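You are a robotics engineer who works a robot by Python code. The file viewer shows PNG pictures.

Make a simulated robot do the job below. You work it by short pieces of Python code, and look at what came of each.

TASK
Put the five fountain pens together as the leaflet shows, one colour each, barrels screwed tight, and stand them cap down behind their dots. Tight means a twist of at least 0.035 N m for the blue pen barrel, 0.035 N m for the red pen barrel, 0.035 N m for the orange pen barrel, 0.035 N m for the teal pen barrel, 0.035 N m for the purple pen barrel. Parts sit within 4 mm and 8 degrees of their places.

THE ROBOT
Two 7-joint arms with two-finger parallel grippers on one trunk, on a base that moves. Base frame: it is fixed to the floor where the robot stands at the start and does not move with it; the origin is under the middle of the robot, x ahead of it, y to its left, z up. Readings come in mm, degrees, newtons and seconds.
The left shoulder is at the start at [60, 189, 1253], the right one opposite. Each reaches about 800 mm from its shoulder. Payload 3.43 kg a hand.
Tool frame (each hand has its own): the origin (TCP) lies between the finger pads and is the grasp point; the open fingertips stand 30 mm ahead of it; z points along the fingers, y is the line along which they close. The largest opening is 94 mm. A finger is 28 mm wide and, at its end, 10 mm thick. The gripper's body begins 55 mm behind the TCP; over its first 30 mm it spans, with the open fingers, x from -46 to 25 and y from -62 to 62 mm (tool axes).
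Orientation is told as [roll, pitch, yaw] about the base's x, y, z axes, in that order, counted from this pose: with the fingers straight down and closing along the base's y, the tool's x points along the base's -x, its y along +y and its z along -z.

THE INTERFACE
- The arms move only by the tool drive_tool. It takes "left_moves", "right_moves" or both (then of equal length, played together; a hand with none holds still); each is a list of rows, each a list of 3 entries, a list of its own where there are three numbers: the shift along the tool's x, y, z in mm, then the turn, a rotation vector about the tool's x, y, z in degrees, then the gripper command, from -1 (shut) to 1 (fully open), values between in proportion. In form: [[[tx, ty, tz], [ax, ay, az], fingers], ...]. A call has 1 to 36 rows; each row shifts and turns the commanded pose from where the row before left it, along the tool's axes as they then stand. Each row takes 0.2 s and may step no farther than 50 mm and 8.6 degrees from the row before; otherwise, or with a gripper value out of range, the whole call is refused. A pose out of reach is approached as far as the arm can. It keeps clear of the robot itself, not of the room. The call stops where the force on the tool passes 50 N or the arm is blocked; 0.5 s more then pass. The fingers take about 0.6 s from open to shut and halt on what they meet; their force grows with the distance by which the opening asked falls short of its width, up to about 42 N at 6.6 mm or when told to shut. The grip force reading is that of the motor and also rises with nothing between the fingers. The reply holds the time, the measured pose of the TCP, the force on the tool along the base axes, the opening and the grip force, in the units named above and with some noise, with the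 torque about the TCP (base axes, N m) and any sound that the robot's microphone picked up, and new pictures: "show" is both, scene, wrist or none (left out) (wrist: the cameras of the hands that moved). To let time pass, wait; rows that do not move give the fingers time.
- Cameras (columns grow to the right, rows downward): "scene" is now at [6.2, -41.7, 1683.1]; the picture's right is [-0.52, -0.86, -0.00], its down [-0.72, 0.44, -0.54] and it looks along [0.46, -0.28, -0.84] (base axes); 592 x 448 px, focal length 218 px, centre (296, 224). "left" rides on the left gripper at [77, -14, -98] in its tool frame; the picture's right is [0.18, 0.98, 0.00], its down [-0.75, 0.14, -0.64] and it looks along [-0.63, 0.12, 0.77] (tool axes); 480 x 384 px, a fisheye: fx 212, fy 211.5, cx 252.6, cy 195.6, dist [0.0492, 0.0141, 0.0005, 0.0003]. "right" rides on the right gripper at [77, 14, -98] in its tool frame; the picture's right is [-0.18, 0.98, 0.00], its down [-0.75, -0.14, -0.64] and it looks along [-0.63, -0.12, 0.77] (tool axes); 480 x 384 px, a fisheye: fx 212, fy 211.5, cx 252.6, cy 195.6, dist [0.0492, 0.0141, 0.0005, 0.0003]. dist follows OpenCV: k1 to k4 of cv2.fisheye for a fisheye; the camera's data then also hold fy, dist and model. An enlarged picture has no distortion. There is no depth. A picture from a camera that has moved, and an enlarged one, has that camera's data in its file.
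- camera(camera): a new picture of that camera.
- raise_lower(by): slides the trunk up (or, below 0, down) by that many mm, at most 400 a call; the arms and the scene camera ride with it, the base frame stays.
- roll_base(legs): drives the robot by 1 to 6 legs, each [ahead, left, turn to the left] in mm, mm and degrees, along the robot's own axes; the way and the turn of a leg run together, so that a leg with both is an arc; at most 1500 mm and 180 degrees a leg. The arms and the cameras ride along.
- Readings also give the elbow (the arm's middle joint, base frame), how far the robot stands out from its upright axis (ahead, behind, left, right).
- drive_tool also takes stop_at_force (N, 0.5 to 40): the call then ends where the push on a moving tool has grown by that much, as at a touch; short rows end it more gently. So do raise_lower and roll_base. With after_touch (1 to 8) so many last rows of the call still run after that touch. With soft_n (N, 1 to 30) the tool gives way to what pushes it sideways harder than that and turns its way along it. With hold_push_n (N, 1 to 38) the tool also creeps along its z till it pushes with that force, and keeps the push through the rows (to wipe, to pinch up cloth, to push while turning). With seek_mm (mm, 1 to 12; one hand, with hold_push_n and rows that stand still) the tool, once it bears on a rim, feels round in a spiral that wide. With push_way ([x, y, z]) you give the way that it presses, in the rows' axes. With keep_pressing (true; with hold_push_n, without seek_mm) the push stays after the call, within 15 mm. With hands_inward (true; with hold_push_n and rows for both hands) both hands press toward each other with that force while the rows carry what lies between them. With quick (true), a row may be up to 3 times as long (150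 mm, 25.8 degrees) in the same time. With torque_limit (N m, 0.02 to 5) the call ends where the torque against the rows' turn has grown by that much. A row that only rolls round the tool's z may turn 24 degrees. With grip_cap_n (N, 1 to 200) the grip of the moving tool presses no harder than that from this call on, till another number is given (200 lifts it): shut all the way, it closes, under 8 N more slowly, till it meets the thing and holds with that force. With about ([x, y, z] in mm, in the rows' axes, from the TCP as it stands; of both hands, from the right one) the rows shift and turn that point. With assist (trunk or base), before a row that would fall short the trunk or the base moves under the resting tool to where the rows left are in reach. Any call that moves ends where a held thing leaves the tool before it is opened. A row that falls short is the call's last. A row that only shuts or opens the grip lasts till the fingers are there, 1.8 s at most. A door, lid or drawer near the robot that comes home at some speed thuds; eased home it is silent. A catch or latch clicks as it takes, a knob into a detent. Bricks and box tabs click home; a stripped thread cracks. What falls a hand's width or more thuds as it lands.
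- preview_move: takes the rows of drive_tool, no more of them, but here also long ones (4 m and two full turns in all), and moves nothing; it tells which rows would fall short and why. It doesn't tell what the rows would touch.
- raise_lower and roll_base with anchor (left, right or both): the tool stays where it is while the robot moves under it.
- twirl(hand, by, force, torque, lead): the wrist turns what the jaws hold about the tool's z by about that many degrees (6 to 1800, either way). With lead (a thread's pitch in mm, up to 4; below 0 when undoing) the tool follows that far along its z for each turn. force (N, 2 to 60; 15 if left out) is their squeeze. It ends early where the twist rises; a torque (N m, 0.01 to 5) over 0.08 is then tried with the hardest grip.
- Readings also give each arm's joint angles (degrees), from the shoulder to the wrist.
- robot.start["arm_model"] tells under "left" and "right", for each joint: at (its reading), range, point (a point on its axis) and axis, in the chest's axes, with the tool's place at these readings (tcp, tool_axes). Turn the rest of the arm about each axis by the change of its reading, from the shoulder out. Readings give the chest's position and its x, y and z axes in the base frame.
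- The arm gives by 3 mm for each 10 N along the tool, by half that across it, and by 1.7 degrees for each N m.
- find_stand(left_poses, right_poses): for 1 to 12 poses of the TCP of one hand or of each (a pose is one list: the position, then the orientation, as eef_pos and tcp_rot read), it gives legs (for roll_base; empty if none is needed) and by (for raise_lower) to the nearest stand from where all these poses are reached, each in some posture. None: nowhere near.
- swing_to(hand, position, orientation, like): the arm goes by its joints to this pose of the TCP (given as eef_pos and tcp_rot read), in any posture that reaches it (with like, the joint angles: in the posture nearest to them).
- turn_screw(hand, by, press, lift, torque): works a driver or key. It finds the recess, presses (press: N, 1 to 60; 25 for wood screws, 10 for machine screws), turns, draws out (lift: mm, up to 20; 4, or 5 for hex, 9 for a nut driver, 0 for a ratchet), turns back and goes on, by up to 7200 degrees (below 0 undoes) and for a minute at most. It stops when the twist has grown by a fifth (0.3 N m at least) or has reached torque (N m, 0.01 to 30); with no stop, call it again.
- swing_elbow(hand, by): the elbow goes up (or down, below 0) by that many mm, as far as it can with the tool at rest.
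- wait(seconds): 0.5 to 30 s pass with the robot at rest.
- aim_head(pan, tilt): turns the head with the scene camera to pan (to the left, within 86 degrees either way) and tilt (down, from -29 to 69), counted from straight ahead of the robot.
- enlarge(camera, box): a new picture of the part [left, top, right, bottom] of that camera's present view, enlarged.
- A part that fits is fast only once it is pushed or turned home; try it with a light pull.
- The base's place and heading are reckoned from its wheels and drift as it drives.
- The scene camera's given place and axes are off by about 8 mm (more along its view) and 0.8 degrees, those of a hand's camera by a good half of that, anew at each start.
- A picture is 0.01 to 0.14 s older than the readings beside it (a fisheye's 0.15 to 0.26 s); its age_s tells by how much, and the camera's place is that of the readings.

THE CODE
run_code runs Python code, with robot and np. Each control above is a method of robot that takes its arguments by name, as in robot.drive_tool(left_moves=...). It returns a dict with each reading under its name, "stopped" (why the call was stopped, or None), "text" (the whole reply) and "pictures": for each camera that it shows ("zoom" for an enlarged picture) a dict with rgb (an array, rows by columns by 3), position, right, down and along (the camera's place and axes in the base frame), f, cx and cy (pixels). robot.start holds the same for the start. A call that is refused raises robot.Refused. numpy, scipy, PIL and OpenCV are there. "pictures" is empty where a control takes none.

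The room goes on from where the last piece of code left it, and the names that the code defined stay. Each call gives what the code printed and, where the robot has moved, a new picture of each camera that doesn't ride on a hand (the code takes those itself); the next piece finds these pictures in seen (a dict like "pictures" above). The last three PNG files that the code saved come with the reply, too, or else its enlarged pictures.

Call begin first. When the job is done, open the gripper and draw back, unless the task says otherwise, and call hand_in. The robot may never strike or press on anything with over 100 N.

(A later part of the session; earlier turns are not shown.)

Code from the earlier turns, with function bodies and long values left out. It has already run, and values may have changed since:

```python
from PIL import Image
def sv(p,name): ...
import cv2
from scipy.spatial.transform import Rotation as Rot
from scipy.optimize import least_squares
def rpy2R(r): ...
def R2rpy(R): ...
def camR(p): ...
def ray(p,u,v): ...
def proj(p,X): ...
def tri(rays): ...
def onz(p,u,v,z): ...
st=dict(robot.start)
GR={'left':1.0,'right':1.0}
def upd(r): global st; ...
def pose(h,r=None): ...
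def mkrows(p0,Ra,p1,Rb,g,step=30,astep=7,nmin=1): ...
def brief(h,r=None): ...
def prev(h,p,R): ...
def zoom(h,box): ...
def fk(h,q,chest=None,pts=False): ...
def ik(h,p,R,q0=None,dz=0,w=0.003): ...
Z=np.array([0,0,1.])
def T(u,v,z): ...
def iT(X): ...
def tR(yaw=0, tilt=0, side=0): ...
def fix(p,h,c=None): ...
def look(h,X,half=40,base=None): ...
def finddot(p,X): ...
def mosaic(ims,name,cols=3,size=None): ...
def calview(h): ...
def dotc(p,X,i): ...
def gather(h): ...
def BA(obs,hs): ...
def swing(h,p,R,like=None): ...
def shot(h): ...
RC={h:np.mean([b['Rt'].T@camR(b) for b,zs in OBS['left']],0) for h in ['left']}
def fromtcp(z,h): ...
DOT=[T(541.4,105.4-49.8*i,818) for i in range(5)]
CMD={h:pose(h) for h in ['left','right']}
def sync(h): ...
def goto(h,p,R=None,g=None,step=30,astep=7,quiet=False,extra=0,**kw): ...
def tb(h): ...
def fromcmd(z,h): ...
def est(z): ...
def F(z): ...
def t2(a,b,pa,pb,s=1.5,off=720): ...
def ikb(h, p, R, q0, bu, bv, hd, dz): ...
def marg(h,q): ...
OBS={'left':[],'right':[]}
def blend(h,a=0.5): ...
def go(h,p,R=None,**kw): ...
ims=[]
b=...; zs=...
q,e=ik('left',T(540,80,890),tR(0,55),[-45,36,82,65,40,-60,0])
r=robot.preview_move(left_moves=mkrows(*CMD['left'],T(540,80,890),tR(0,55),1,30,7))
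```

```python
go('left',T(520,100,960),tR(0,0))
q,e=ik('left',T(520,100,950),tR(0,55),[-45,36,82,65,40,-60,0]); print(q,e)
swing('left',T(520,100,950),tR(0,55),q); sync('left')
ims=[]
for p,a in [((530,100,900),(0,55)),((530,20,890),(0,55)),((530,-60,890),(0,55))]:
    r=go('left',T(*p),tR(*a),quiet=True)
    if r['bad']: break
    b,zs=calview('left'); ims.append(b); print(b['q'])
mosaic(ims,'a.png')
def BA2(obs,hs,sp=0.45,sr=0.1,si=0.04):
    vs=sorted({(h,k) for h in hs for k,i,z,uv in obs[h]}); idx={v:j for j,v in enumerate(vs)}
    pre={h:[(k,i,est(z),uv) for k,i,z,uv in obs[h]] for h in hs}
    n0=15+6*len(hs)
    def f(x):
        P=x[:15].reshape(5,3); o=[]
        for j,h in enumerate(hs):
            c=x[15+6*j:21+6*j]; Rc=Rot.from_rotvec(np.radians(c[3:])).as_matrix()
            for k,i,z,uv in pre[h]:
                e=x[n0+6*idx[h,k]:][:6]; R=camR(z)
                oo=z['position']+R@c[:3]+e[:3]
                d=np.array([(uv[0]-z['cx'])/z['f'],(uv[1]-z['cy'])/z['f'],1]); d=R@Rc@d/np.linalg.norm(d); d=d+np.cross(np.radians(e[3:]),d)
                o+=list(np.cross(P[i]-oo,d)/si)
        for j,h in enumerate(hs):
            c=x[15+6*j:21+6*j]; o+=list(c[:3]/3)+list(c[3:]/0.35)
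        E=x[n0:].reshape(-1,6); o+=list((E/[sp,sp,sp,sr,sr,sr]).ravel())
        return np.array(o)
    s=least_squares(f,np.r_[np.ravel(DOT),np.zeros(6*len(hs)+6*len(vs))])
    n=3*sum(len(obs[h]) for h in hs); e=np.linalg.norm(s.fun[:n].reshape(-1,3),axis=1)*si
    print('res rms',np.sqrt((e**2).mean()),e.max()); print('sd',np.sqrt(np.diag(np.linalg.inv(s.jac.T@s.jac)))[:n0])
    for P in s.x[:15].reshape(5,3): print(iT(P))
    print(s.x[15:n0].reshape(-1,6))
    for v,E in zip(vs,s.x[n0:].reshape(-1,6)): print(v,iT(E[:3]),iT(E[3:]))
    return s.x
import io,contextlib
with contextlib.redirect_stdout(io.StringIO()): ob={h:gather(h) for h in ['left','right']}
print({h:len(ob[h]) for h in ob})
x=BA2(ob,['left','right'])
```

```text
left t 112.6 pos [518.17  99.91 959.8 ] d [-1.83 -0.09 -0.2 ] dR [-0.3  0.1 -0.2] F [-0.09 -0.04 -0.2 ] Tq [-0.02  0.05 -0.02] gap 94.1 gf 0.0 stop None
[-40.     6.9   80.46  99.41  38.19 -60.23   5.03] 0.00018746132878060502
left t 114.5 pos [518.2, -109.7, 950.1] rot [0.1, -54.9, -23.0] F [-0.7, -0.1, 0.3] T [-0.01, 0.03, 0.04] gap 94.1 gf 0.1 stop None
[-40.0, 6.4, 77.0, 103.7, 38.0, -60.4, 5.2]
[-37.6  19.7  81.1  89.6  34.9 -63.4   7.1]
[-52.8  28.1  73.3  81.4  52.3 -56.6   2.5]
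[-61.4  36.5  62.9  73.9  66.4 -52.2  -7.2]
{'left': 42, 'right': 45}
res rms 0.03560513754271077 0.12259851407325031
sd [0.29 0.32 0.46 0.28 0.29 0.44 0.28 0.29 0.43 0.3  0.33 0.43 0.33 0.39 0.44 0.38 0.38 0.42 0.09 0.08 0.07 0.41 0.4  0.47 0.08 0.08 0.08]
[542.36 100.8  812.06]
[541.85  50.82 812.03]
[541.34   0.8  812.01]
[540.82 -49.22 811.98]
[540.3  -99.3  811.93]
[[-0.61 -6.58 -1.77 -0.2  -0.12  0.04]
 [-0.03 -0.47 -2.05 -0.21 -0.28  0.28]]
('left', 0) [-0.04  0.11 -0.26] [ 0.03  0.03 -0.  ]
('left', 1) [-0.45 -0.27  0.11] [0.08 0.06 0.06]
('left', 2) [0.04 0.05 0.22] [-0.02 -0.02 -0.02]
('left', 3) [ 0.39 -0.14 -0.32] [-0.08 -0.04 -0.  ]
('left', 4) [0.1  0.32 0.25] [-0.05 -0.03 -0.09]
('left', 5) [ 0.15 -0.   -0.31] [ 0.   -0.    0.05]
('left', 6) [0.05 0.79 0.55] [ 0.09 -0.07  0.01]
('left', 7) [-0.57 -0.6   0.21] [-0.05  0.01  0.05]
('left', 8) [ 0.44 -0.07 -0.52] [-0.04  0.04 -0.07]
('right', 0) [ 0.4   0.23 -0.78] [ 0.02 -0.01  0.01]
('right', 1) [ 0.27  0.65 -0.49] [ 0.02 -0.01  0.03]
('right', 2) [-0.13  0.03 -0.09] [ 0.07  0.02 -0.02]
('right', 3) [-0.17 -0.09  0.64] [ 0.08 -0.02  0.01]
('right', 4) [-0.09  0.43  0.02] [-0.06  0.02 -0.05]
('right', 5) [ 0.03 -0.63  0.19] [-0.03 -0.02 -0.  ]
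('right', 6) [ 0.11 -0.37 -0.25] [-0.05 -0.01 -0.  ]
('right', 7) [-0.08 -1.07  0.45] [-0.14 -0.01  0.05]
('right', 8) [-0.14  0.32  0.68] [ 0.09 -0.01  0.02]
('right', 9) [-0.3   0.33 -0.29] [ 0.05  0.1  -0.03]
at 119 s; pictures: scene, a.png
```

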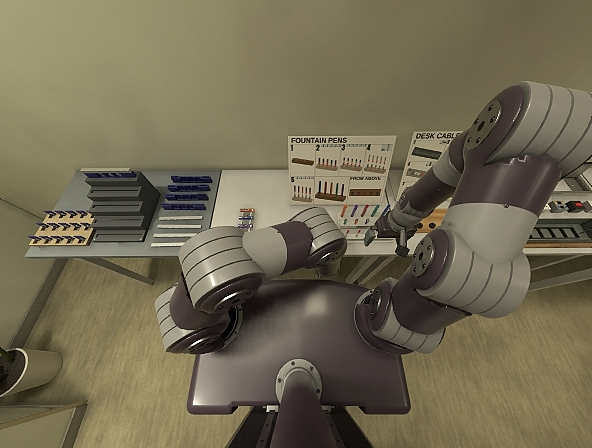

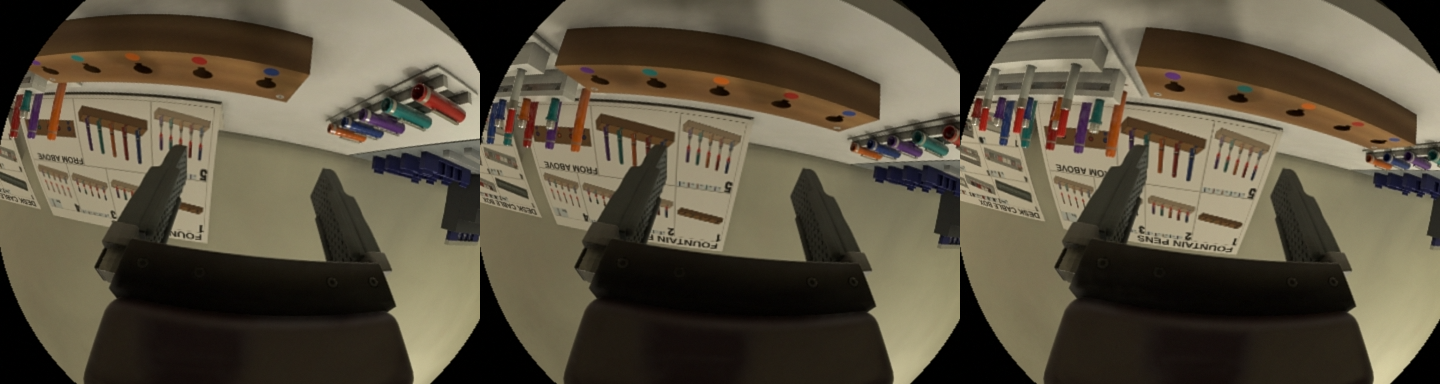

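```python
DOT=[P.copy() for P in x[:15].reshape(5,3)]
CAL={'left':x[15:21].copy(),'right':x[21:27].copy()}
TH=-23.39
U=np.array([np.cos(np.radians(TH)),np.sin(np.radians(TH)),0]); W=np.array([-U[1],U[0],0])
for X in DOT: print(iT(X))
def rect(p,C,ex,ey,w,h,s=12):
    # p: corrected picture; plane view centred on C, ex to the right, ey up; s px/mm
    xs=(np.arange(int(w*s))-w*s/2+.5)/s; ys=-(np.arange(int(h*s))-h*s/2+.5)/s
    X,Y=np.meshgrid(xs,ys); P=C+X[...,None]*ex+Y[...,None]*ey
    uv=proj(p,P.reshape(-1,3)).reshape(*X.shape,2).astype(np.float32)
    return cv2.remap(p['rgb'],uv[...,0],uv[...,1],cv2.INTER_CUBIC)
def grid(im,s,step=5,col=(0,255,255),gain=1.0):
    im=np.clip(im.astype(float)*gain,0,255).astype(np.uint8).copy(); H,Wd=im.shape[:2]; o=im.copy()
    for k in range(-40,41):
        xx=int(round(Wd/2+k*step*s-.5)); yy=int(round(H/2+k*step*s-.5))
        c=(255,0,255) if k==0 else col
        cv2.line(o,(xx,0),(xx,H),c,1); cv2.line(o,(0,yy),(Wd,yy),c,1)
    return cv2.addWeighted(im,0.7,o,0.3,0)
ims=[]
for k,i,z,uv in ob['right']:
    if k in(1,4) :
        p=F(z); p['position']=p['position']+DOT[i]-onz(p,*uv,DOT[i][2])
        im=rect(p,DOT[i]+20*U,-W,U,24,32,16); 
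        g=cv2.GaussianBlur(im[...,0].astype(np.float32),(0,0),1); bg=np.median(g[:, :20]); m=(g<0.62*bg).astype(np.uint8)
        cs,_=cv2.findContours(m,cv2.RETR_EXTERNAL,cv2.CHAIN_APPROX_NONE)
        if not cs: continue
        c=max(cs,key=cv2.contourArea)[:,0].astype(float); P=np.c_[(c[:,0]-191.5)/16,-(c[:,1]-255.5)/16]; P=P[P[:,1]>-5]
        if len(P)<10: continue
        so=np.linalg.lstsq(np.c_[2*P,np.ones(len(P))],(P**2).sum(1),rcond=None)[0]; print(k,i,so[:2],np.sqrt(so[2]+so[:2]@so[:2]))
        ims.append(grid(im,16,2,gain=1.8))
mosaic(ims[:8],'a.png',4)
```

```text
[541.29 106.38 812.06]
[541.3   56.39 812.03]
[541.3    6.37 812.01]
[541.3  -43.65 811.98]
[541.29 -93.73 811.93]
1 0 [1.88 6.69] 9.421993791950781
1 1 [0.07 1.39] 8.038358927878821
1 2 [-0.03  1.34] 8.023763111709759
1 3 [-0.08  1.39] 7.948604677293505
1 4 [ 5.94 13.31] 2.195933508815438
4 0 [0.08 1.39] 8.000654027485481
4 1 [0.02 1.38] 8.01457653224304
4 2 [-0.05  1.37] 7.999251710848596
4 3 [-0.18  1.48] 7.939566019595546
4 4 [-0.2   1.45] 7.974049342796325
at 119 s; pictures: a.png
```

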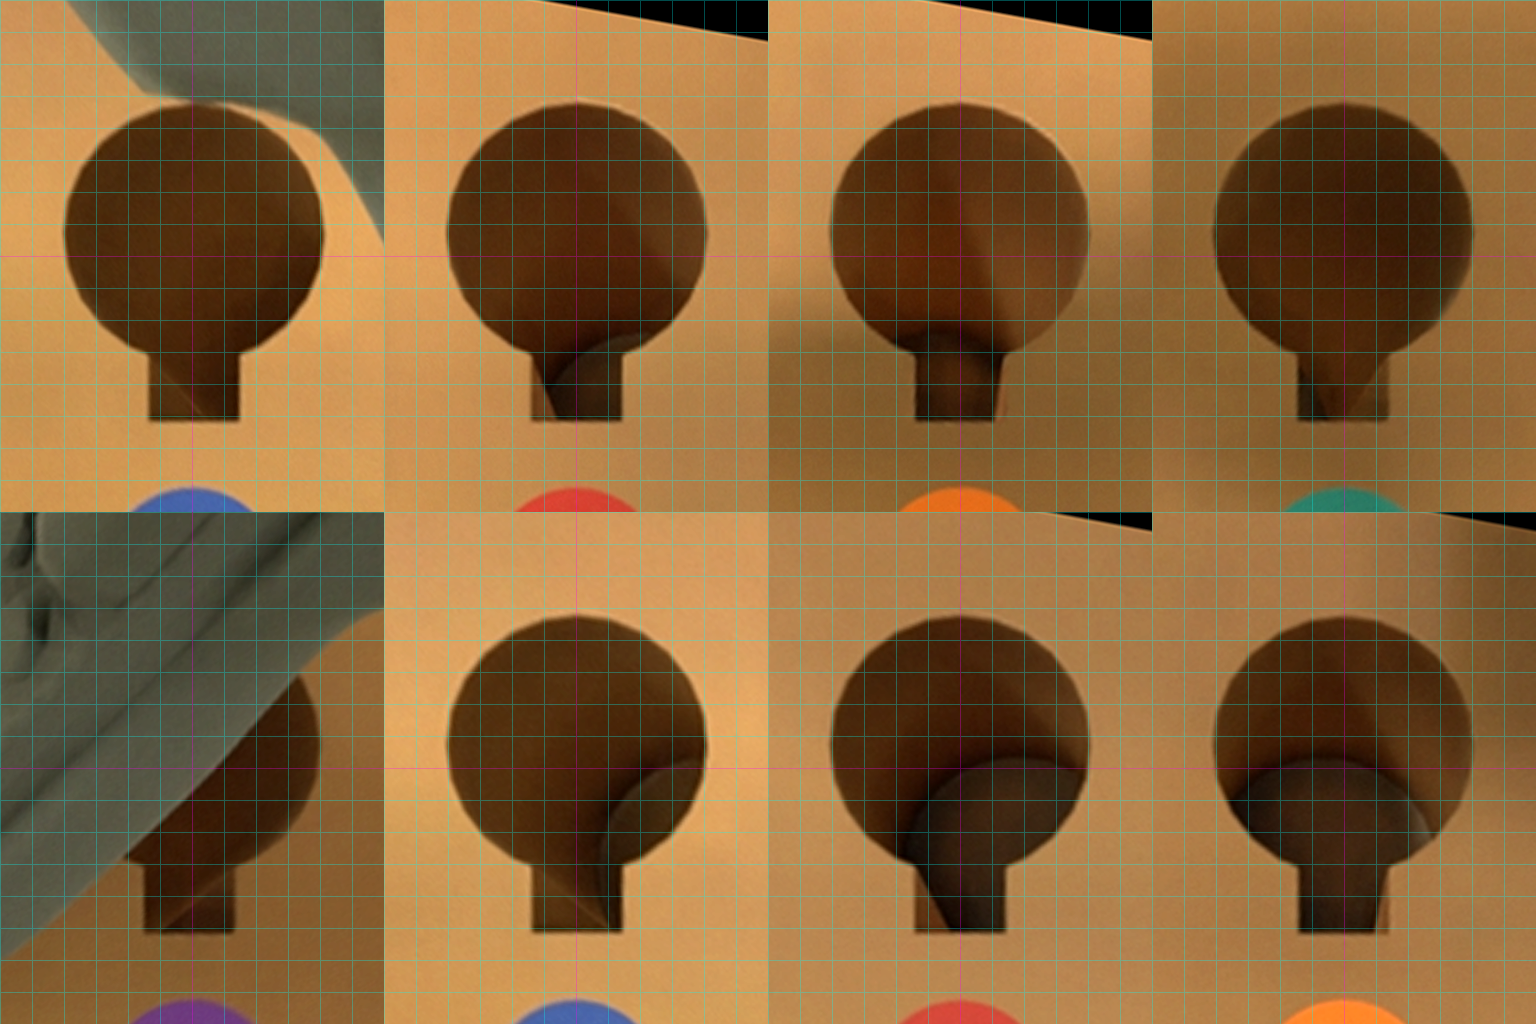

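```python
HOLE=[T(562.7,106.38-50.02*i,812) for i in range(5)]
DOT=[T(541.3,106.38-50.02*i,812) for i in range(5)]
def gcmd(w): return float(np.clip(w/94.2*2-1,-1,1))
go('left',T(530,20,930),tR(0,60),g=gcmd(26),extra=3)
go('right',T(520,-170,970),tR(80,10))
bl=shot('left'); br=shot('right')
zr=look('right',bl['tcp']-20*bl['Rt'][:,2],100,br)
pl,Rl=bl['tcp'],bl['Rt']
im=rect(F(zr),pl-Rl[:,1]*15-20*Rl[:,2],Rl[:,2],-Rl[:,0],140,120,6)
mosaic([bl,br,zr],'a.png'); Image.fromarray(grid(im,6,10,gain=1.5)).save('b.png')
```

```text
left t 120.5 pos [530.49  21.68 929.6 ] d [ 0.49  1.68 -0.4 ] dR [-0.3   0.1  -0.03] F [0.25 0.45 0.71] Tq [-0.01  0.05  0.01] gap 25.9 gf 0.1 stop None
right t 123.9 pos [ 520.53 -168.4   968.7 ] d [ 0.53  1.6  -1.3 ] dR [ 0.12  0.08 -0.19] F [ 0.05 -0.63  0.1 ] Tq [-0.03  0.03  0.02] gap 94.4 gf 0.0 stop None
at 125 s; pictures: scene, a.png, b.png
```

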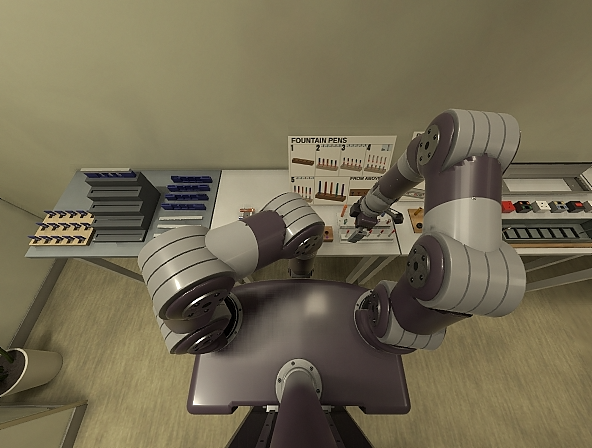

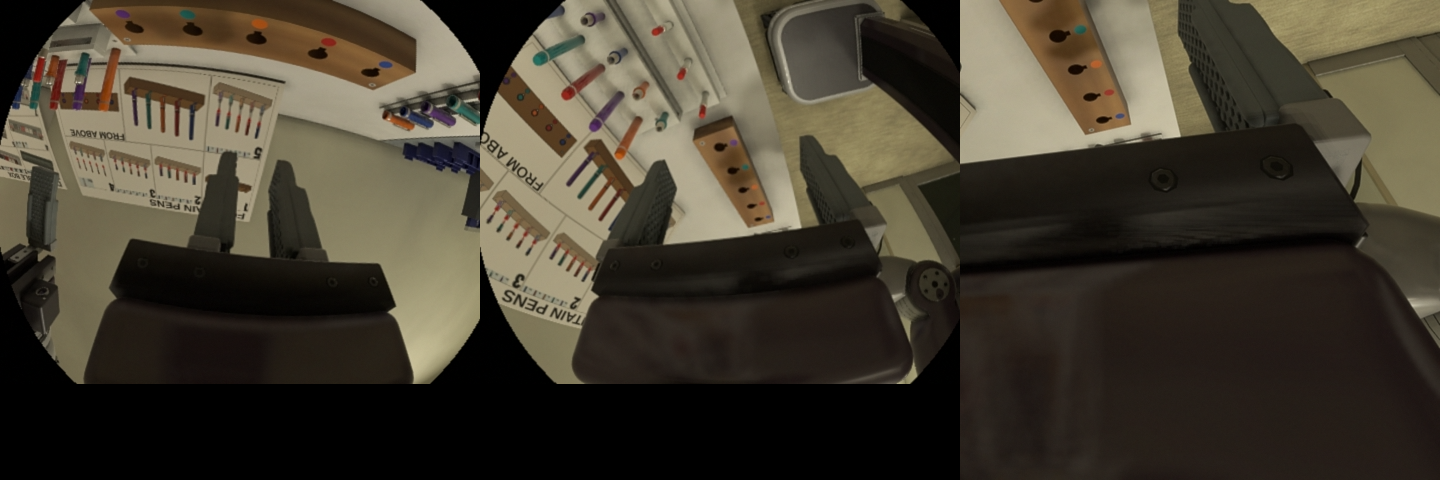

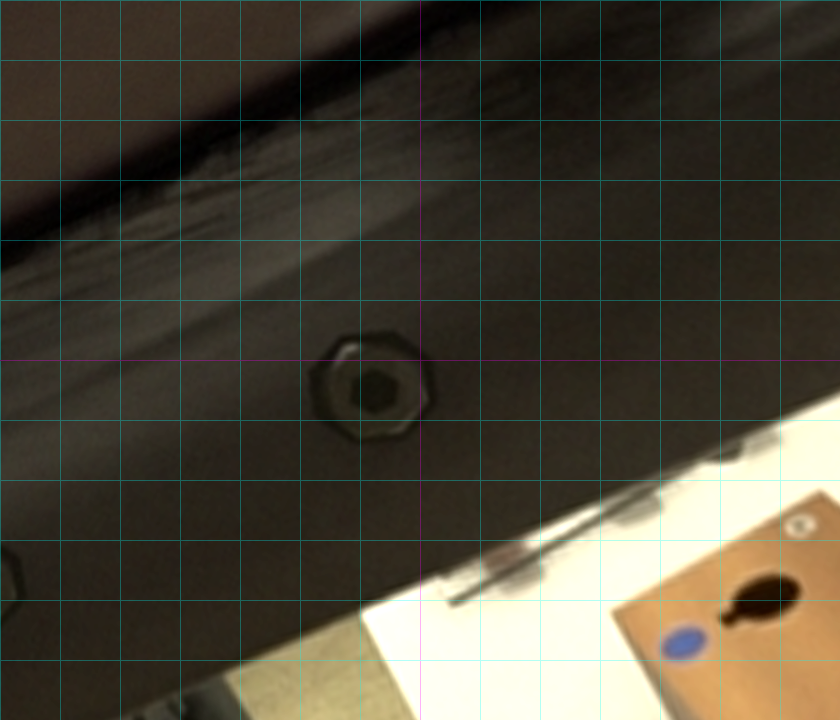

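```python
q,e=ik('right',T(520,-150,990),tR(90,42)); print(q,e)
go('right',T(520,-150,990),tR(90,42)); print(st['right_joint angles'])
def toolpic(z):
    # picture with camera pose in the tool frame
    h=z['h']; q=dict(z); q['position']=np.array([77,-14 if h=='left' else 14,-98.]); q['right'],q['down'],q['along']=RC[h].T
    return fix(q,h)
M=np.mean([b['Rt'].T@camR(b) for b,zs in OBS['right']],0); U_,_,Vt=np.linalg.svd(M); RC['right']=U_@Vt
M=np.mean([b['Rt'].T@camR(b) for b,zs in OBS['left']],0); U_,_,Vt=np.linalg.svd(M); RC['left']=U_@Vt
for h in RC: print(np.mean([b['Rt'].T@(b['position']-b['tcp']) for b,zs in OBS[h]],0))
bl=shot('left'); br=shot('right')
zr=look('right',bl['tcp']-20*bl['Rt'][:,2],70,br)
pl,Rl=bl['tcp'],bl['Rt']
im=rect(F(zr),pl-Rl[:,1]*15-20*Rl[:,2],Rl[:,2],-Rl[:,0],140,120,6)
zz=zoom('right',[110,140,230,260]); zz['h']='right'
ex,ey,ez=np.eye(3)
im2=rect(toolpic(zz),np.array([0,-47.2,0]),ez,-ex,80,60,8)
mosaic([br,zr,zz],'a.png'); mosaic([grid(im,6,10,gain=1.5),grid(im2,8,5,gain=3)],'b.png')
```

```text
[  22.61   17.65   50.52   91.16   50.64   52.94 -155.96] 0.00025652414916327385
right t 126.5 pos [ 521.04 -151.94  988.5 ] d [ 1.04 -1.94 -1.5 ] dR [-0.   -0.07 -0.08] F [-0.25  0.33 -0.3 ] Tq [ 0.01  0.01 -0.02] gap 94.4 gf 0.1 stop None
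[22.6, 15.3, 54.4, 88.6, 50.2, 53.4, -155.1]
[ 77.24 -14.18 -97.43]
[ 76.5   14.97 -97.99]
at 127 s; pictures: scene, a.png, b.png
```

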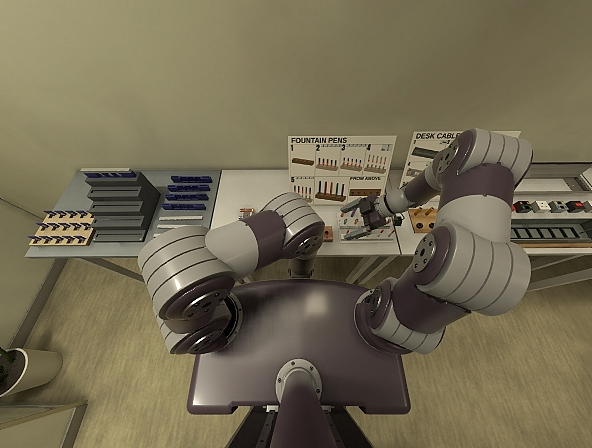

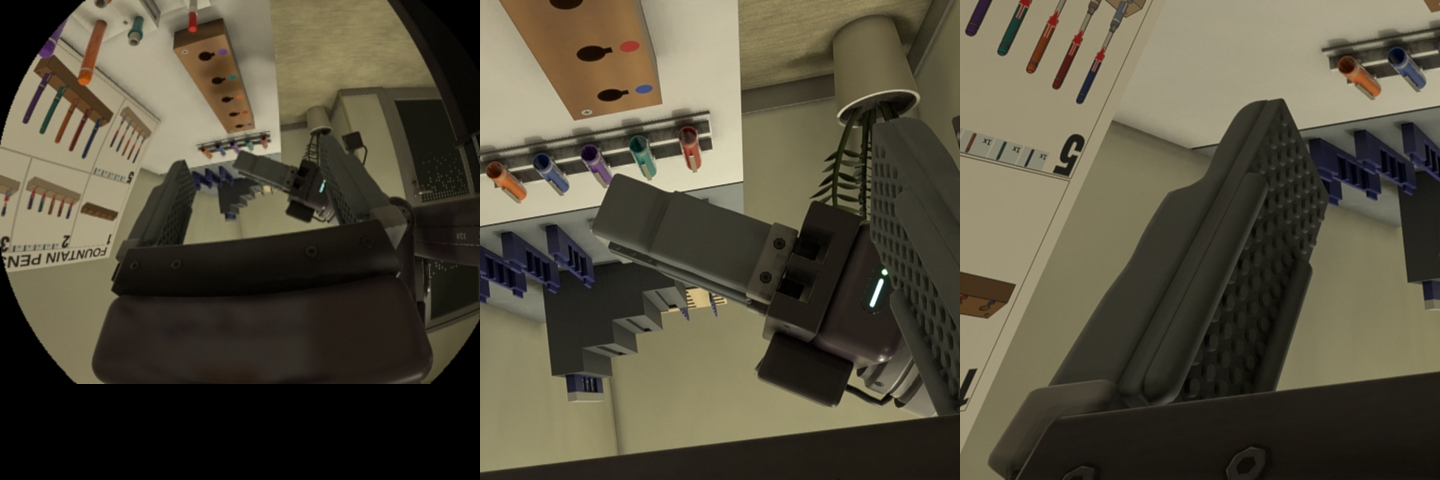

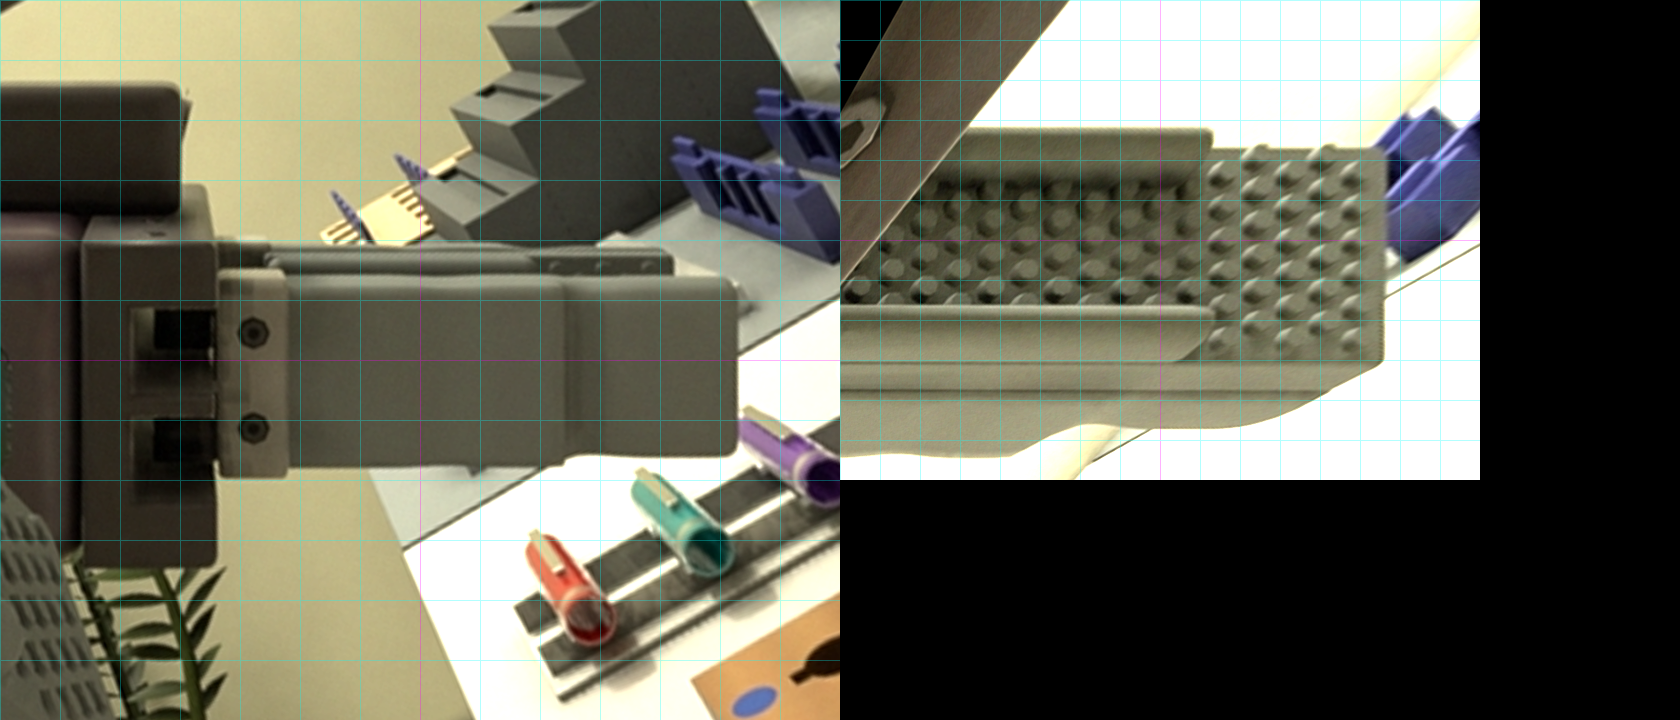

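```python
for al in [35,40,45]:
    for u in [523,683]:
        for z in [825,900]:
            q,e=ik('left',T(u,232,z),tR(-90,-al),[-11,40,60,60,-60,40,-20],w=0.02); print(al,u,z,q.round(),round(e,1))
    for v in [106,-94]:
        for z in [845,900]:
            q,e=ik('left',T(545,v,z),tR(0,90-al),[-40,30,80,70,40,-45,0],w=0.02); print('   place',al,v,z,q.round(),round(e,1))
go('right',T(500,-220,1000),tR(90,30))
go('left',T(510,110,960),tR(0,50))
q,e=ik('left',T(560,220,930),tR(-90,-40),[-11,30,70,65,-65,40,-20],w=0.02); print(q,e)
swing('left',T(560,220,930),tR(-90,-40),q); sync('left')
b=shot('left'); z=look('left',T(580,255,800),90,b); mosaic([b,z],'a.png')
```

```text
35 523 825 [-19.  39.  66.  64. -59.  40. -16.] 0.0
35 523 900 [-19.  25.  63.  77. -54.  42. -21.] 0.0
35 683 825 [-12.  69.  33.  41. -44.  54. -45.] 0.0
35 683 900 [-12.  58.  28.  58. -44.  54. -45.] 0.0
   place 35 106 845 [-35.  30.  88.  69.  32. -61.   5.] 0.0
   place 35 106 900 [-35.  16.  87.  83.  33. -59.   3.] 0.0
   place 35 -94 845 [-62.  51.  59.  57.  72. -50. -15.] 0.0
   place 35 -94 900 [-62.  38.  61.  65.  74. -49. -18.] 0.0
40 523 825 [-21.  43.  64.  62. -58.  45. -14.] 0.0
40 523 900 [-21.  27.  63.  75. -55.  47. -19.] 0.0
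40 683 825 [-14.  88.  -6.  69. -50.  54. -36.] 0.7
40 683 900 [-14.  77. -11.  83. -50.  54. -37.] 3.2
   place 40 106 845 [-33.  27.  87.  72.  31. -55.   4.] 0.0
   place 40 106 900 [-33.  14.  84.  85.  32. -53.   2.] 0.0
   place 40 -94 845 [-61.  49.  58.  59.  73. -44. -18.] 0.0
   place 40 -94 900 [-61.  37.  59.  68.  75. -44. -21.] 0.0
45 523 825 [-23.  46.  63.  60. -58.  50. -13.] 0.0
45 523 900 [-23.  30.  63.  72. -55.  52. -17.] 0.0
45 683 825 [-15.  91. -12.  74. -55.  54. -31.] 12.1
45 683 900 [-15.  78. -12.  86. -55.  54. -32.] 14.5
   place 45 106 845 [-31.  25.  85.  74.  30. -49.   3.] 0.0
   place 45 106 900 [-31.  12.  82.  87.  31. -46.   1.] 0.0
   place 45 -94 845 [-59.  48.  55.  62.  74. -39. -20.] 0.0
   place 45 -94 900 [-59.  37.  55.  71.  78. -38. -25.] 0.0
right t 128.5 pos [ 500.49 -220.32  999.6 ] d [ 0.49 -0.32 -0.4 ] dR [ 0.2  -0.09 -0.16] F [ 0.51  0.33 -0.1 ] Tq [0.01 0.02 0.  ] gap 94.4 gf 0.1 stop None
left t 129.8 pos [509.62 109.73 959.9 ] d [-0.38 -0.27 -0.1 ] dR [-0.06 -0.1  -0.19] F [-0.56 -0.46  0.3 ] Tq [-0.01  0.02 -0.01] gap 25.9 gf 0.1 stop None
[-20.79  26.13  61.47  67.96 -48.71  53.09 -28.89] 0.005053485172490322
left t 132.2 pos [601.8, -20.7, 929.6] rot [-0.3, 39.9, -113.6] F [-0.1, 0.1, -0.5] T [-0.01, 0.03, 0.03] gap 25.9 gf 0.1 stop None
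[-20.4, 27.1, 56.0, 74.1, -49.6, 51.9, -27.7]
at 133 s; pictures: scene, a.png
```

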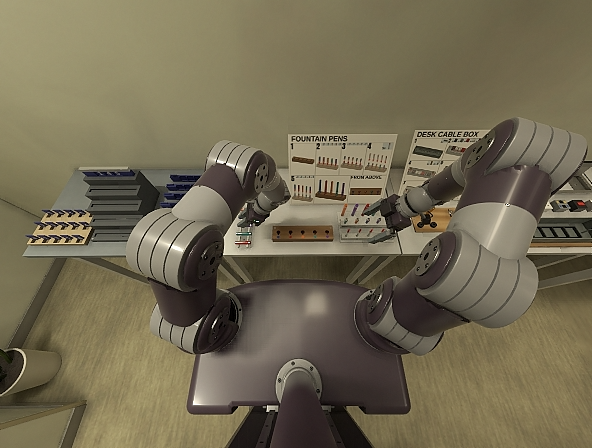

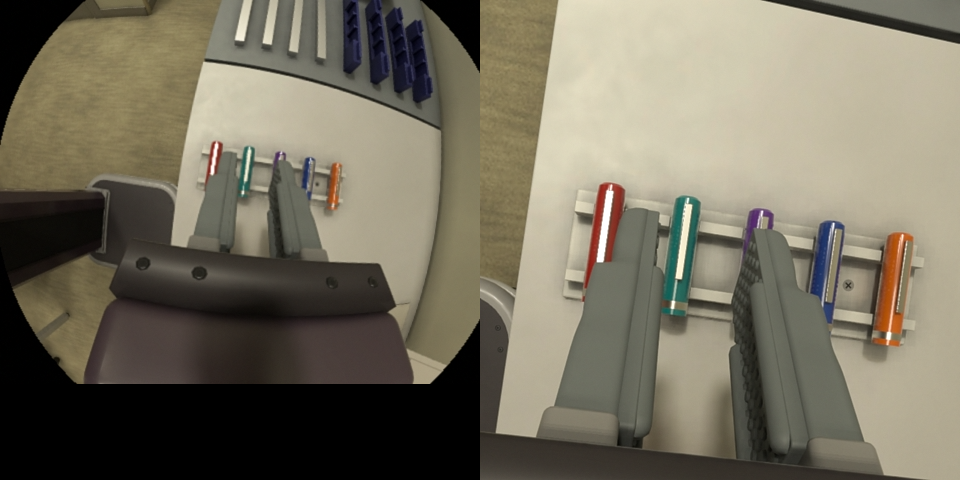

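```python
AL=37; RP=tR(-90,-AL); RQ=tR(0,90-AL)
RV=[]
for p in [(540,185,880),(620,185,880),(660,185,880),(580,260,880)]:
    go('left',T(*p),RP,g=(1 if p[1]>200 else gcmd(26)),quiet=True,extra=2)
    b=shot('left'); z=look('left',T(p[0],252,798),70,b); RV.append((b,z))
mosaic([z for b,z in RV],'a.png',2)
mosaic([grid(rect(F(z),T(600,255,797),U,W,210,80,6),6,10,gain=1.1) for b,z in RV],'b.png',1)
```

```text
at 140 s; pictures: scene, a.png, b.png
```

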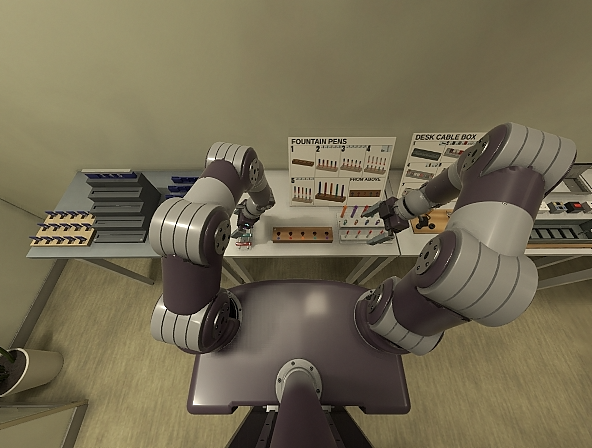

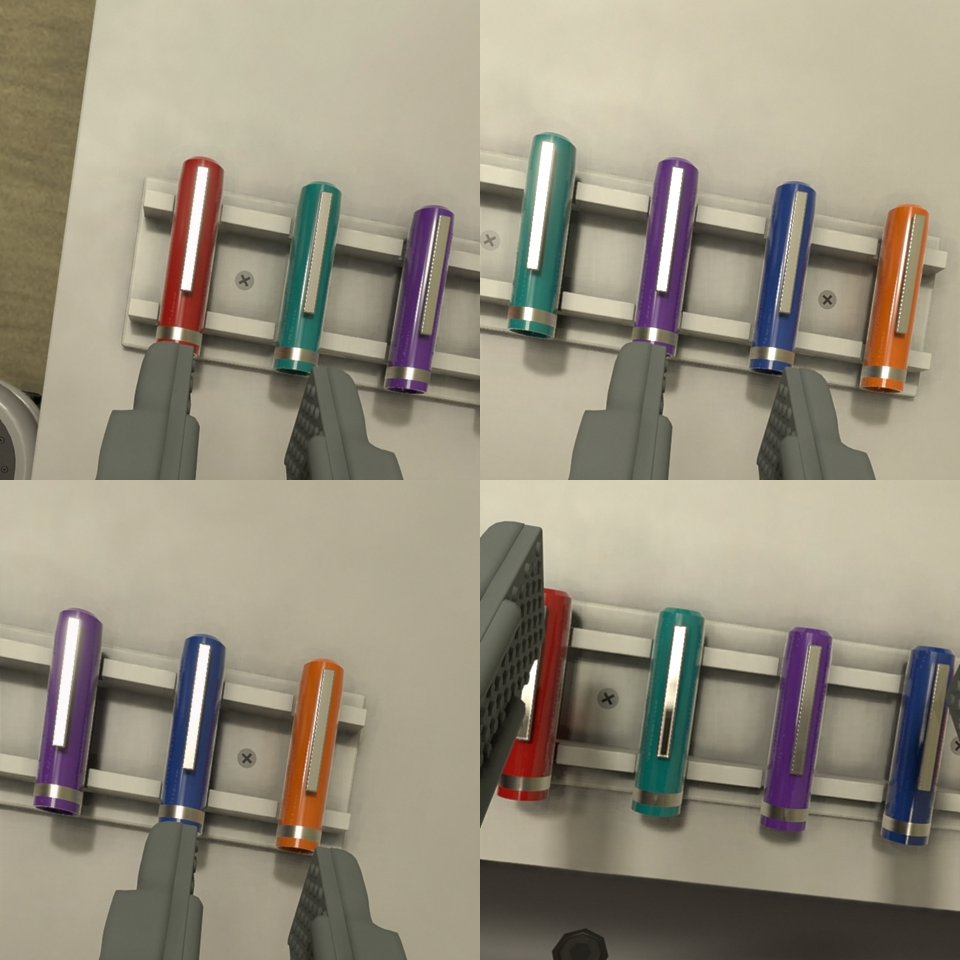

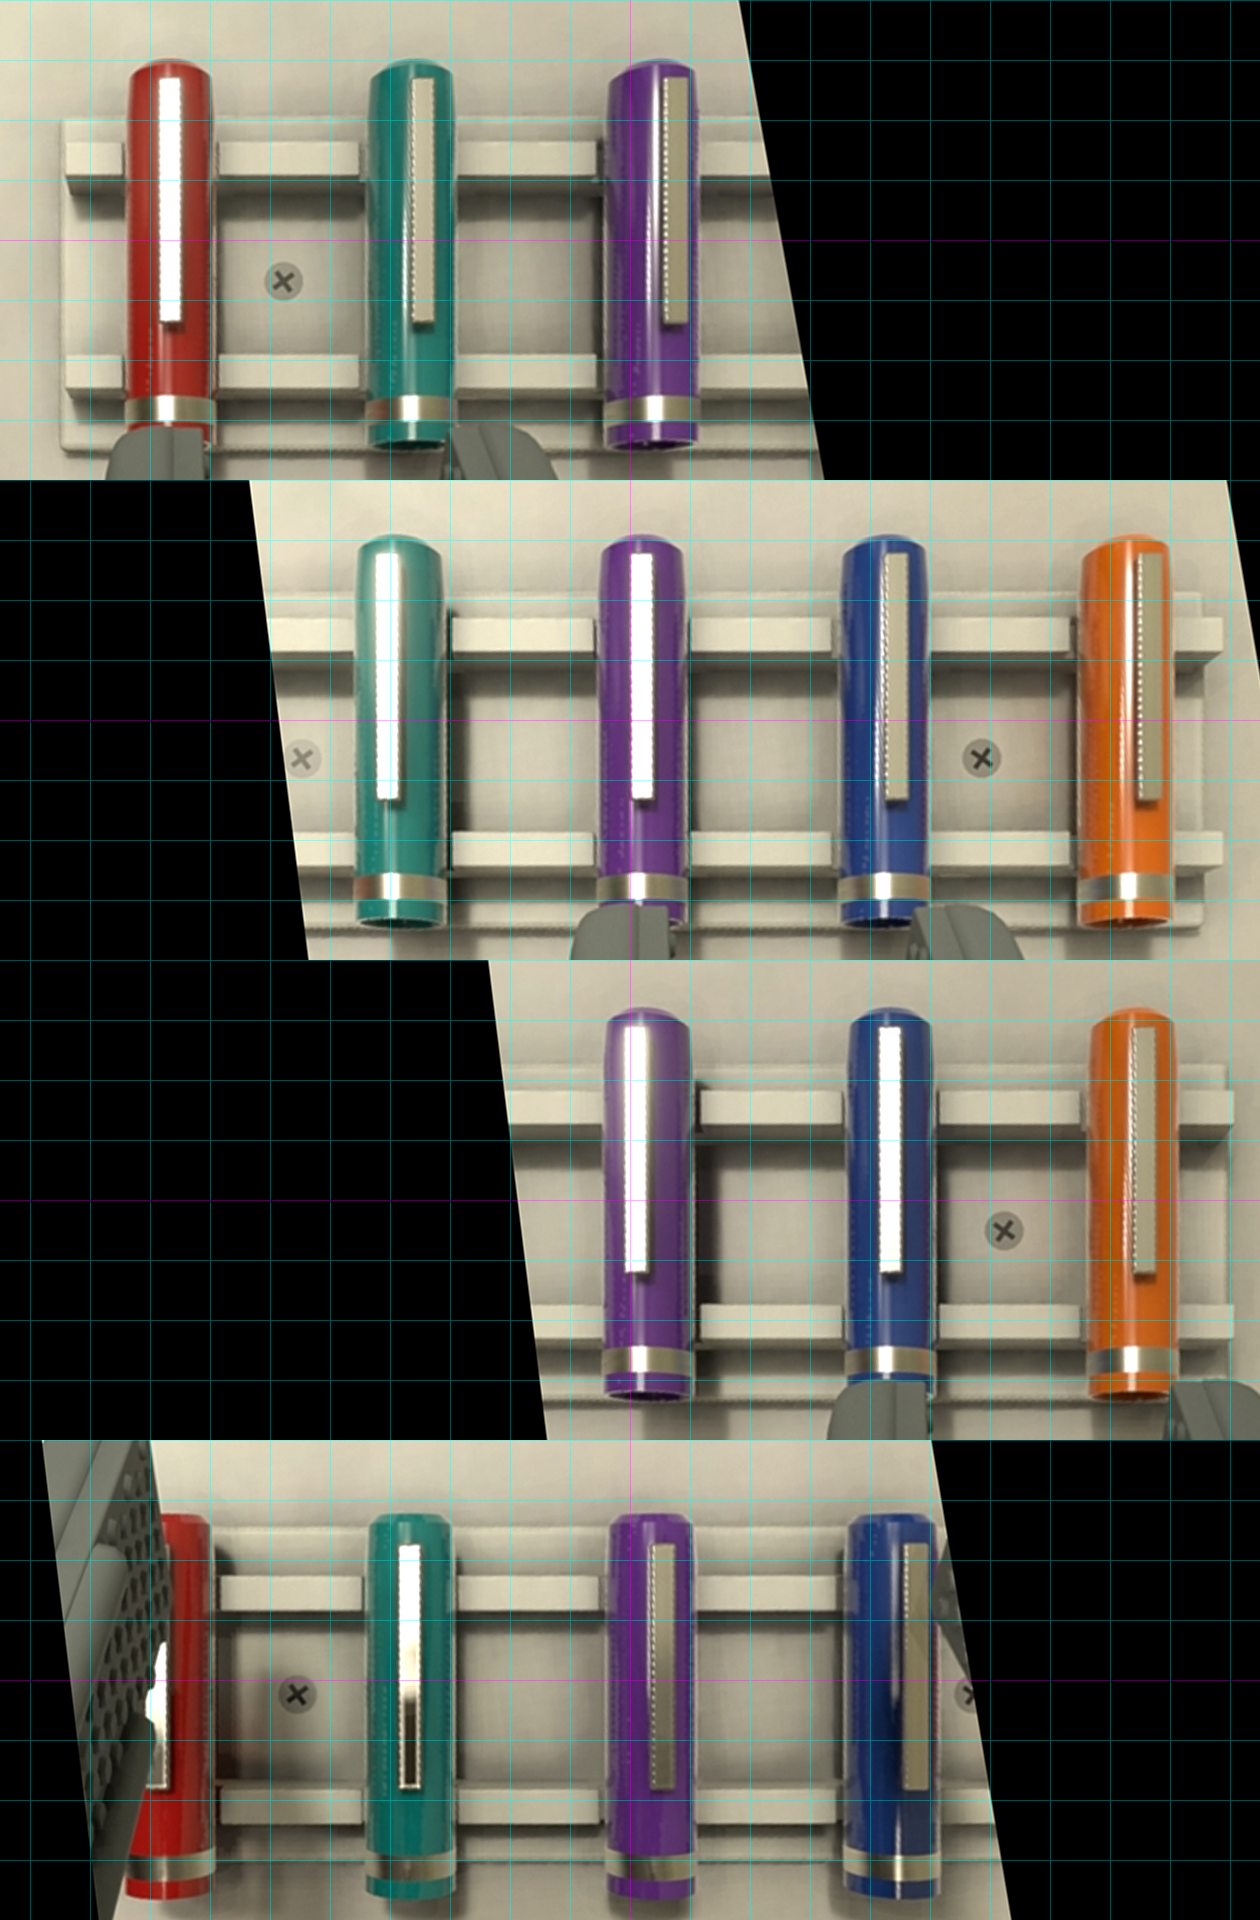

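```python
go('left',T(643.5,225,900),RP,g=gcmd(26),extra=2)
go('right',T(560,-60,930),tR(90,38)); print(st['right_joint angles'])
br=shot('right'); zr=look('right',T(600,221,797),35,br)
mosaic([br,zr],'a.png')
mosaic([grid(rect(F(zr),T(600,220.5,797),-U,Z,210,40,6),6,5,gain=1.1),grid(rect(F(zr),T(600,230.3,797),-U,Z,210,40,6),6,5,gain=1.1)],'b.png',1)
```

```text
left t 140.8 pos [642.65 226.1  901.  ] d [-0.85  1.1   1.  ] dR [ 0.    0.08 -0.05] F [ 0.46 -0.33  0.35] Tq [ 0.02 -0.02  0.01] gap 26.2 gf 0.0 stop None
right t 142.8 pos [557.43 -60.26 926.7 ] d [-2.57 -0.26 -3.3 ] dR [-0.3   0.16  0.41] F [0.33 0.25 0.2 ] Tq [ 0.01  0.   -0.01] gap 94.4 gf 0.1 stop None
[4.2, 25.9, 57.3, 79.0, 64.4, 42.5, -153.3]
at 143 s; pictures: scene, a.png, b.png
```

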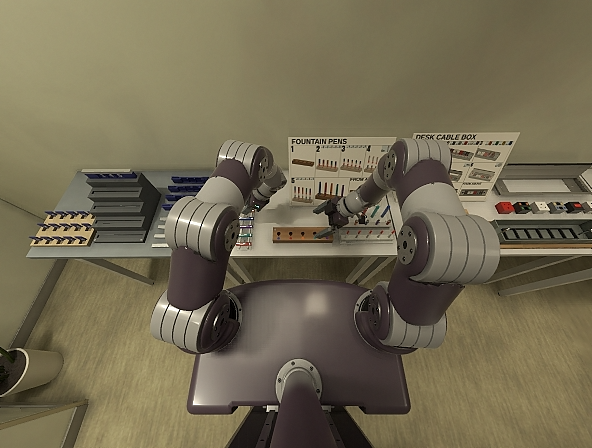

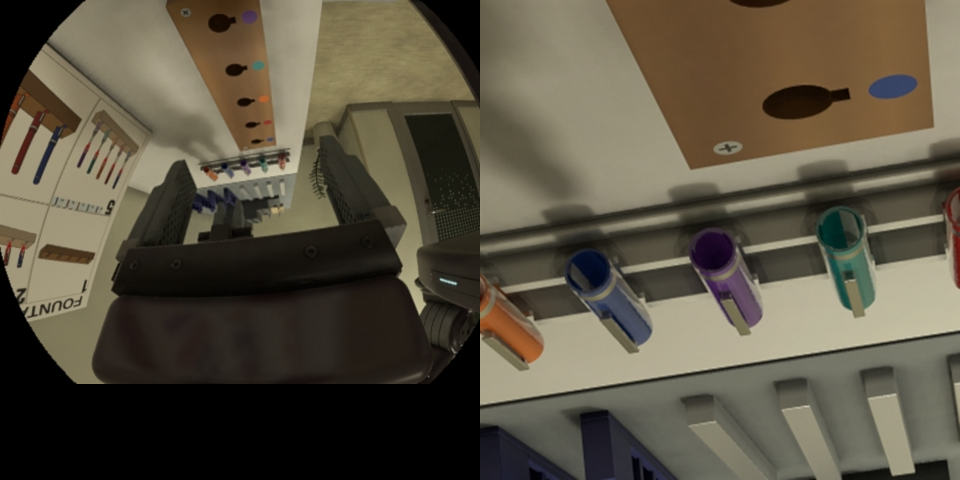

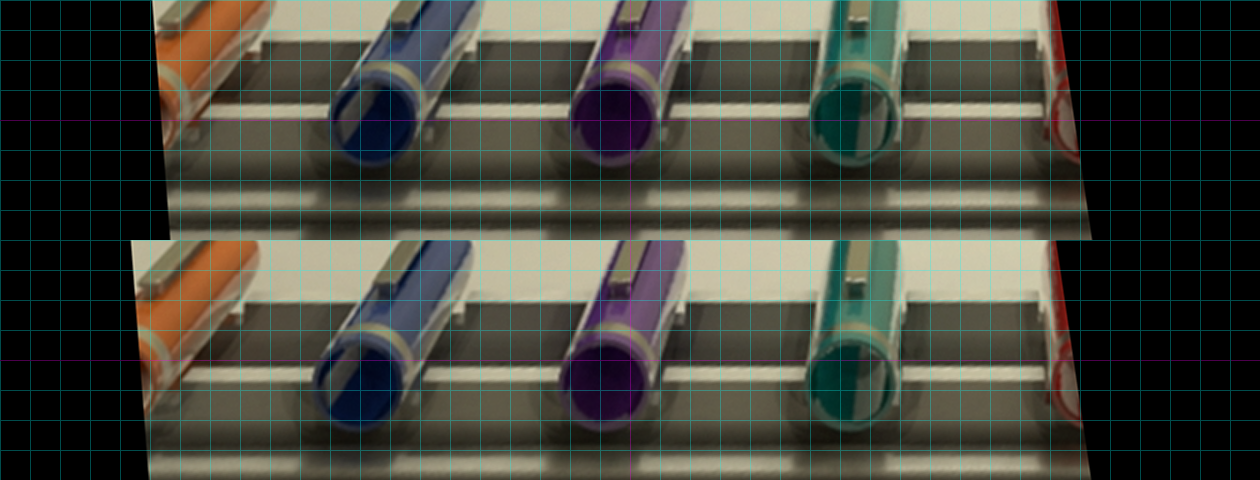

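```python
COL=['blue','red','orange','teal','purple']
CAPU=[643.5,523.5,683.5,563.5,603.5]
go('right',T(555,-120,960),tR(90,38),quiet=True)
def Ft(z):
    # camera pose straight from a given TCP pose (for tool-relative measures)
    return fix(fromtcp(z,z['h']),z['h'])
def satmask(im,thr=0.42):
    f=cv2.GaussianBlur(im.astype(np.float32),(0,0),1.0); f=f/np.array([1.0,0.97,0.82]); mx=f.max(2);mn=f.min(2); return (mx-mn)/(mx+8)
def capcheck(i,show=True):
    b=shot('left'); tc=iT(b['tcp']); C=T(tc[0],255,797)
    z=look('left',C+10*W,50,b); im=rect(Ft(z),C,U,W,50,80,10)
    s=satmask(im); cs=[]
    for v in [258,262,275,278]:
        row=s[int(400-(v-255)*10)-3:int(400-(v-255)*10)+4].mean(0); k=np.where(row[130:370]>0.4)[0]
        if len(k): cs.append(((k[0]+k[-1])/2+130-249.5)/10); 
    print('tcp',tc,'cap offset u',np.round(cs,2))
    if show: mosaic([z,grid(im,10,5)],'a.png')
    return np.mean(cs),tc
go('left',T(643.5,235.6,842),RP,g=gcmd(26))
du,tc=capcheck(0)
```

```text
left t 145.1 pos [642.29 235.75 842.3 ] d [-1.21  0.15  0.3 ] dR [0.   0.08 0.05] F [-0.01 -0.22  0.1 ] Tq [ 0.01 -0.01  0.02] gap 26.2 gf 0.1 stop None
tcp [642.24 235.62 842.3 ] cap offset u [0.15 0.15 0.25 0.05]
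at 146 s; pictures: scene, a.png
```

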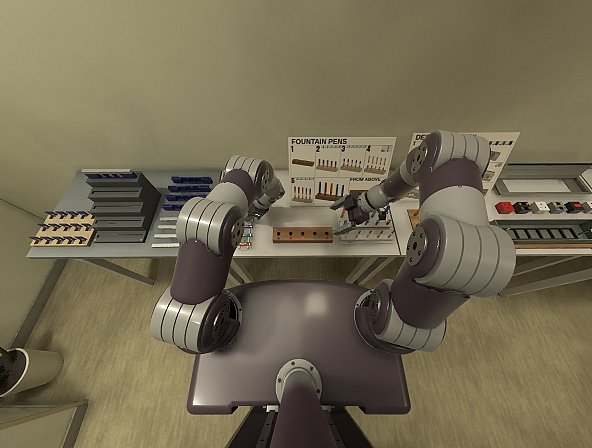

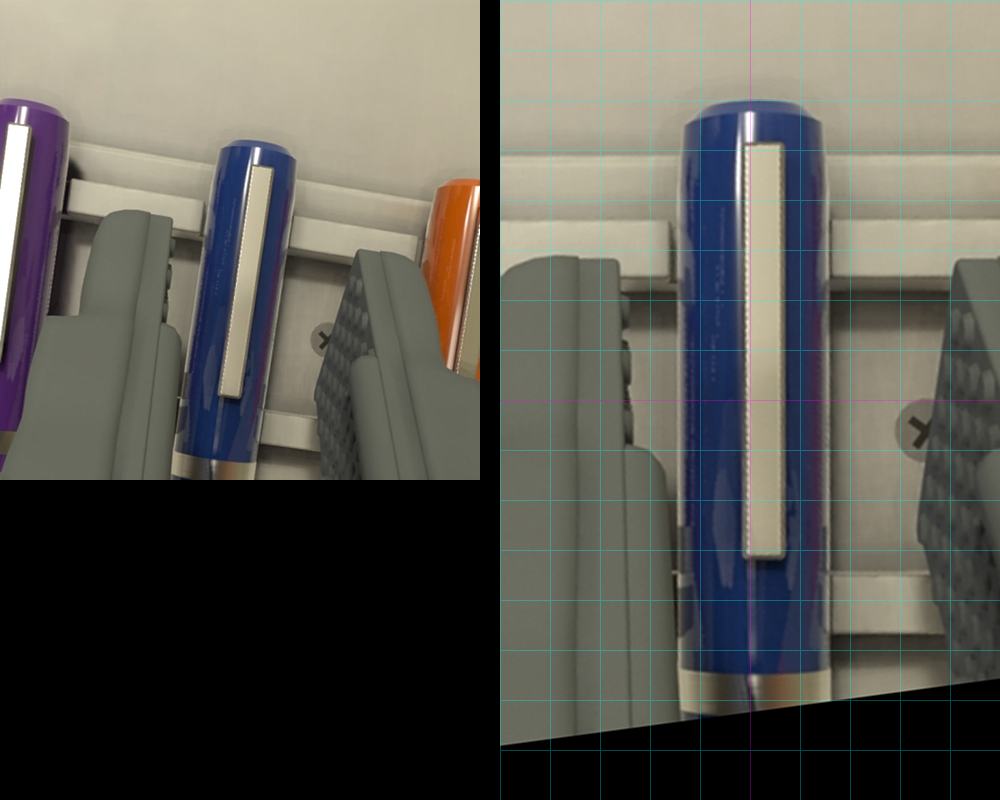

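```python
def rel(h,d,**kw): return goto(h,CMD[h][0]+T(*d),CMD[h][1],**kw)
def grip(h,g,n=5,**kw):
    GR[h]=g
    r=upd(robot.drive_tool(**{h+'_moves':[[[0,0,0],[0,0,0],float(g)]]*n},**kw)); tb(h); snd(r); return r
def snd(r):
    for l in r['text'].split('\n'):
        if any(w in l.lower() for w in ['sound','click','thud','crack','heard','microphone','slip','left the','leaves']): print('  >>',l)
r=rel('left',(0.3,0,-20.6),step=7,stop_at_force=4)
if not r['bad']:
    r=grip('left',-1,5,grip_cap_n=15); print(r['text'])
    b=shot('left'); z=look('left',T(643,255,797),60,b); mosaic([b,z],'a.png')
```

```text
left t 146.9 pos [642.75 235.95 820.9 ] d [-0.69  0.31 -0.59] dR [-0.   -0.02 -0.03] F [ 0.51 -0.43 -0.5 ] Tq [ 0.04 -0.01  0.  ] gap 26.2 gf 0.1 stop None
left t 149.0 pos [642.43 235.93 821.4 ] d [-1.    0.28 -0.09] dR [0.1  0.3  0.02] F [0.27 0.12 0.05] Tq [-0.02 -0.01 -0.01] gap 14.4 gf 12.4 stop None
clock: 149.0
left_eef_pos: [683.3, -38.5, 821.4]
left_tcp_rot: [-0.4, 37.1, -113.6]
left_contact_force: [0.8, 0.0, -1.0]
left_mean force: [0.29, 0.0, 0.05]
left_ft_torque: [-0.02, 0.0, -0.01]
left_finger_gap: 14.4
left_finger_force: 12.4
left_joint angles: [-13.9, 66.7, 30.8, 57.9, -51.3, 48.5, -32.9]
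left_elbow: [518.0, -64.0, 1217.4]
right_eef_pos: [462.7, -330.2, 959.9]
right_tcp_rot: [0.0, -37.9, 66.5]
right_contact_force: [-0.8, 0.1, -0.7]
right_mean force: [0.0, 0.11, 0.03]
right_ft_torque: [-0.05, -0.01, -0.02]
right_finger_gap: 94.4
right_finger_force: 0.0
right_joint angles: [14.0, 21.8, 54.1, 82.5, 54.3, 47.1, -151.2]
right_elbow: [305.0, -363.2, 1362.7]
left joints allow a turn about the tool's z of: [140.0, -210.0]
trunk travel left (down, up): [-783.0, 207.0]
robot x, y, heading: [151.6, -31.5, -23.6]
stands out: [544.0, 259.0, 268.0, 335.0]
chest position: [153.8, -32.6, 1209.0]
chest axes: [[0.9157, -0.4018, -0.0021], [0.4018, 0.9157, 0.0005], [0.0017, -0.0013, 1.0]]
head pan, tilt: [0.1, 62.0]
at 150 s; pictures: scene, a.png
```

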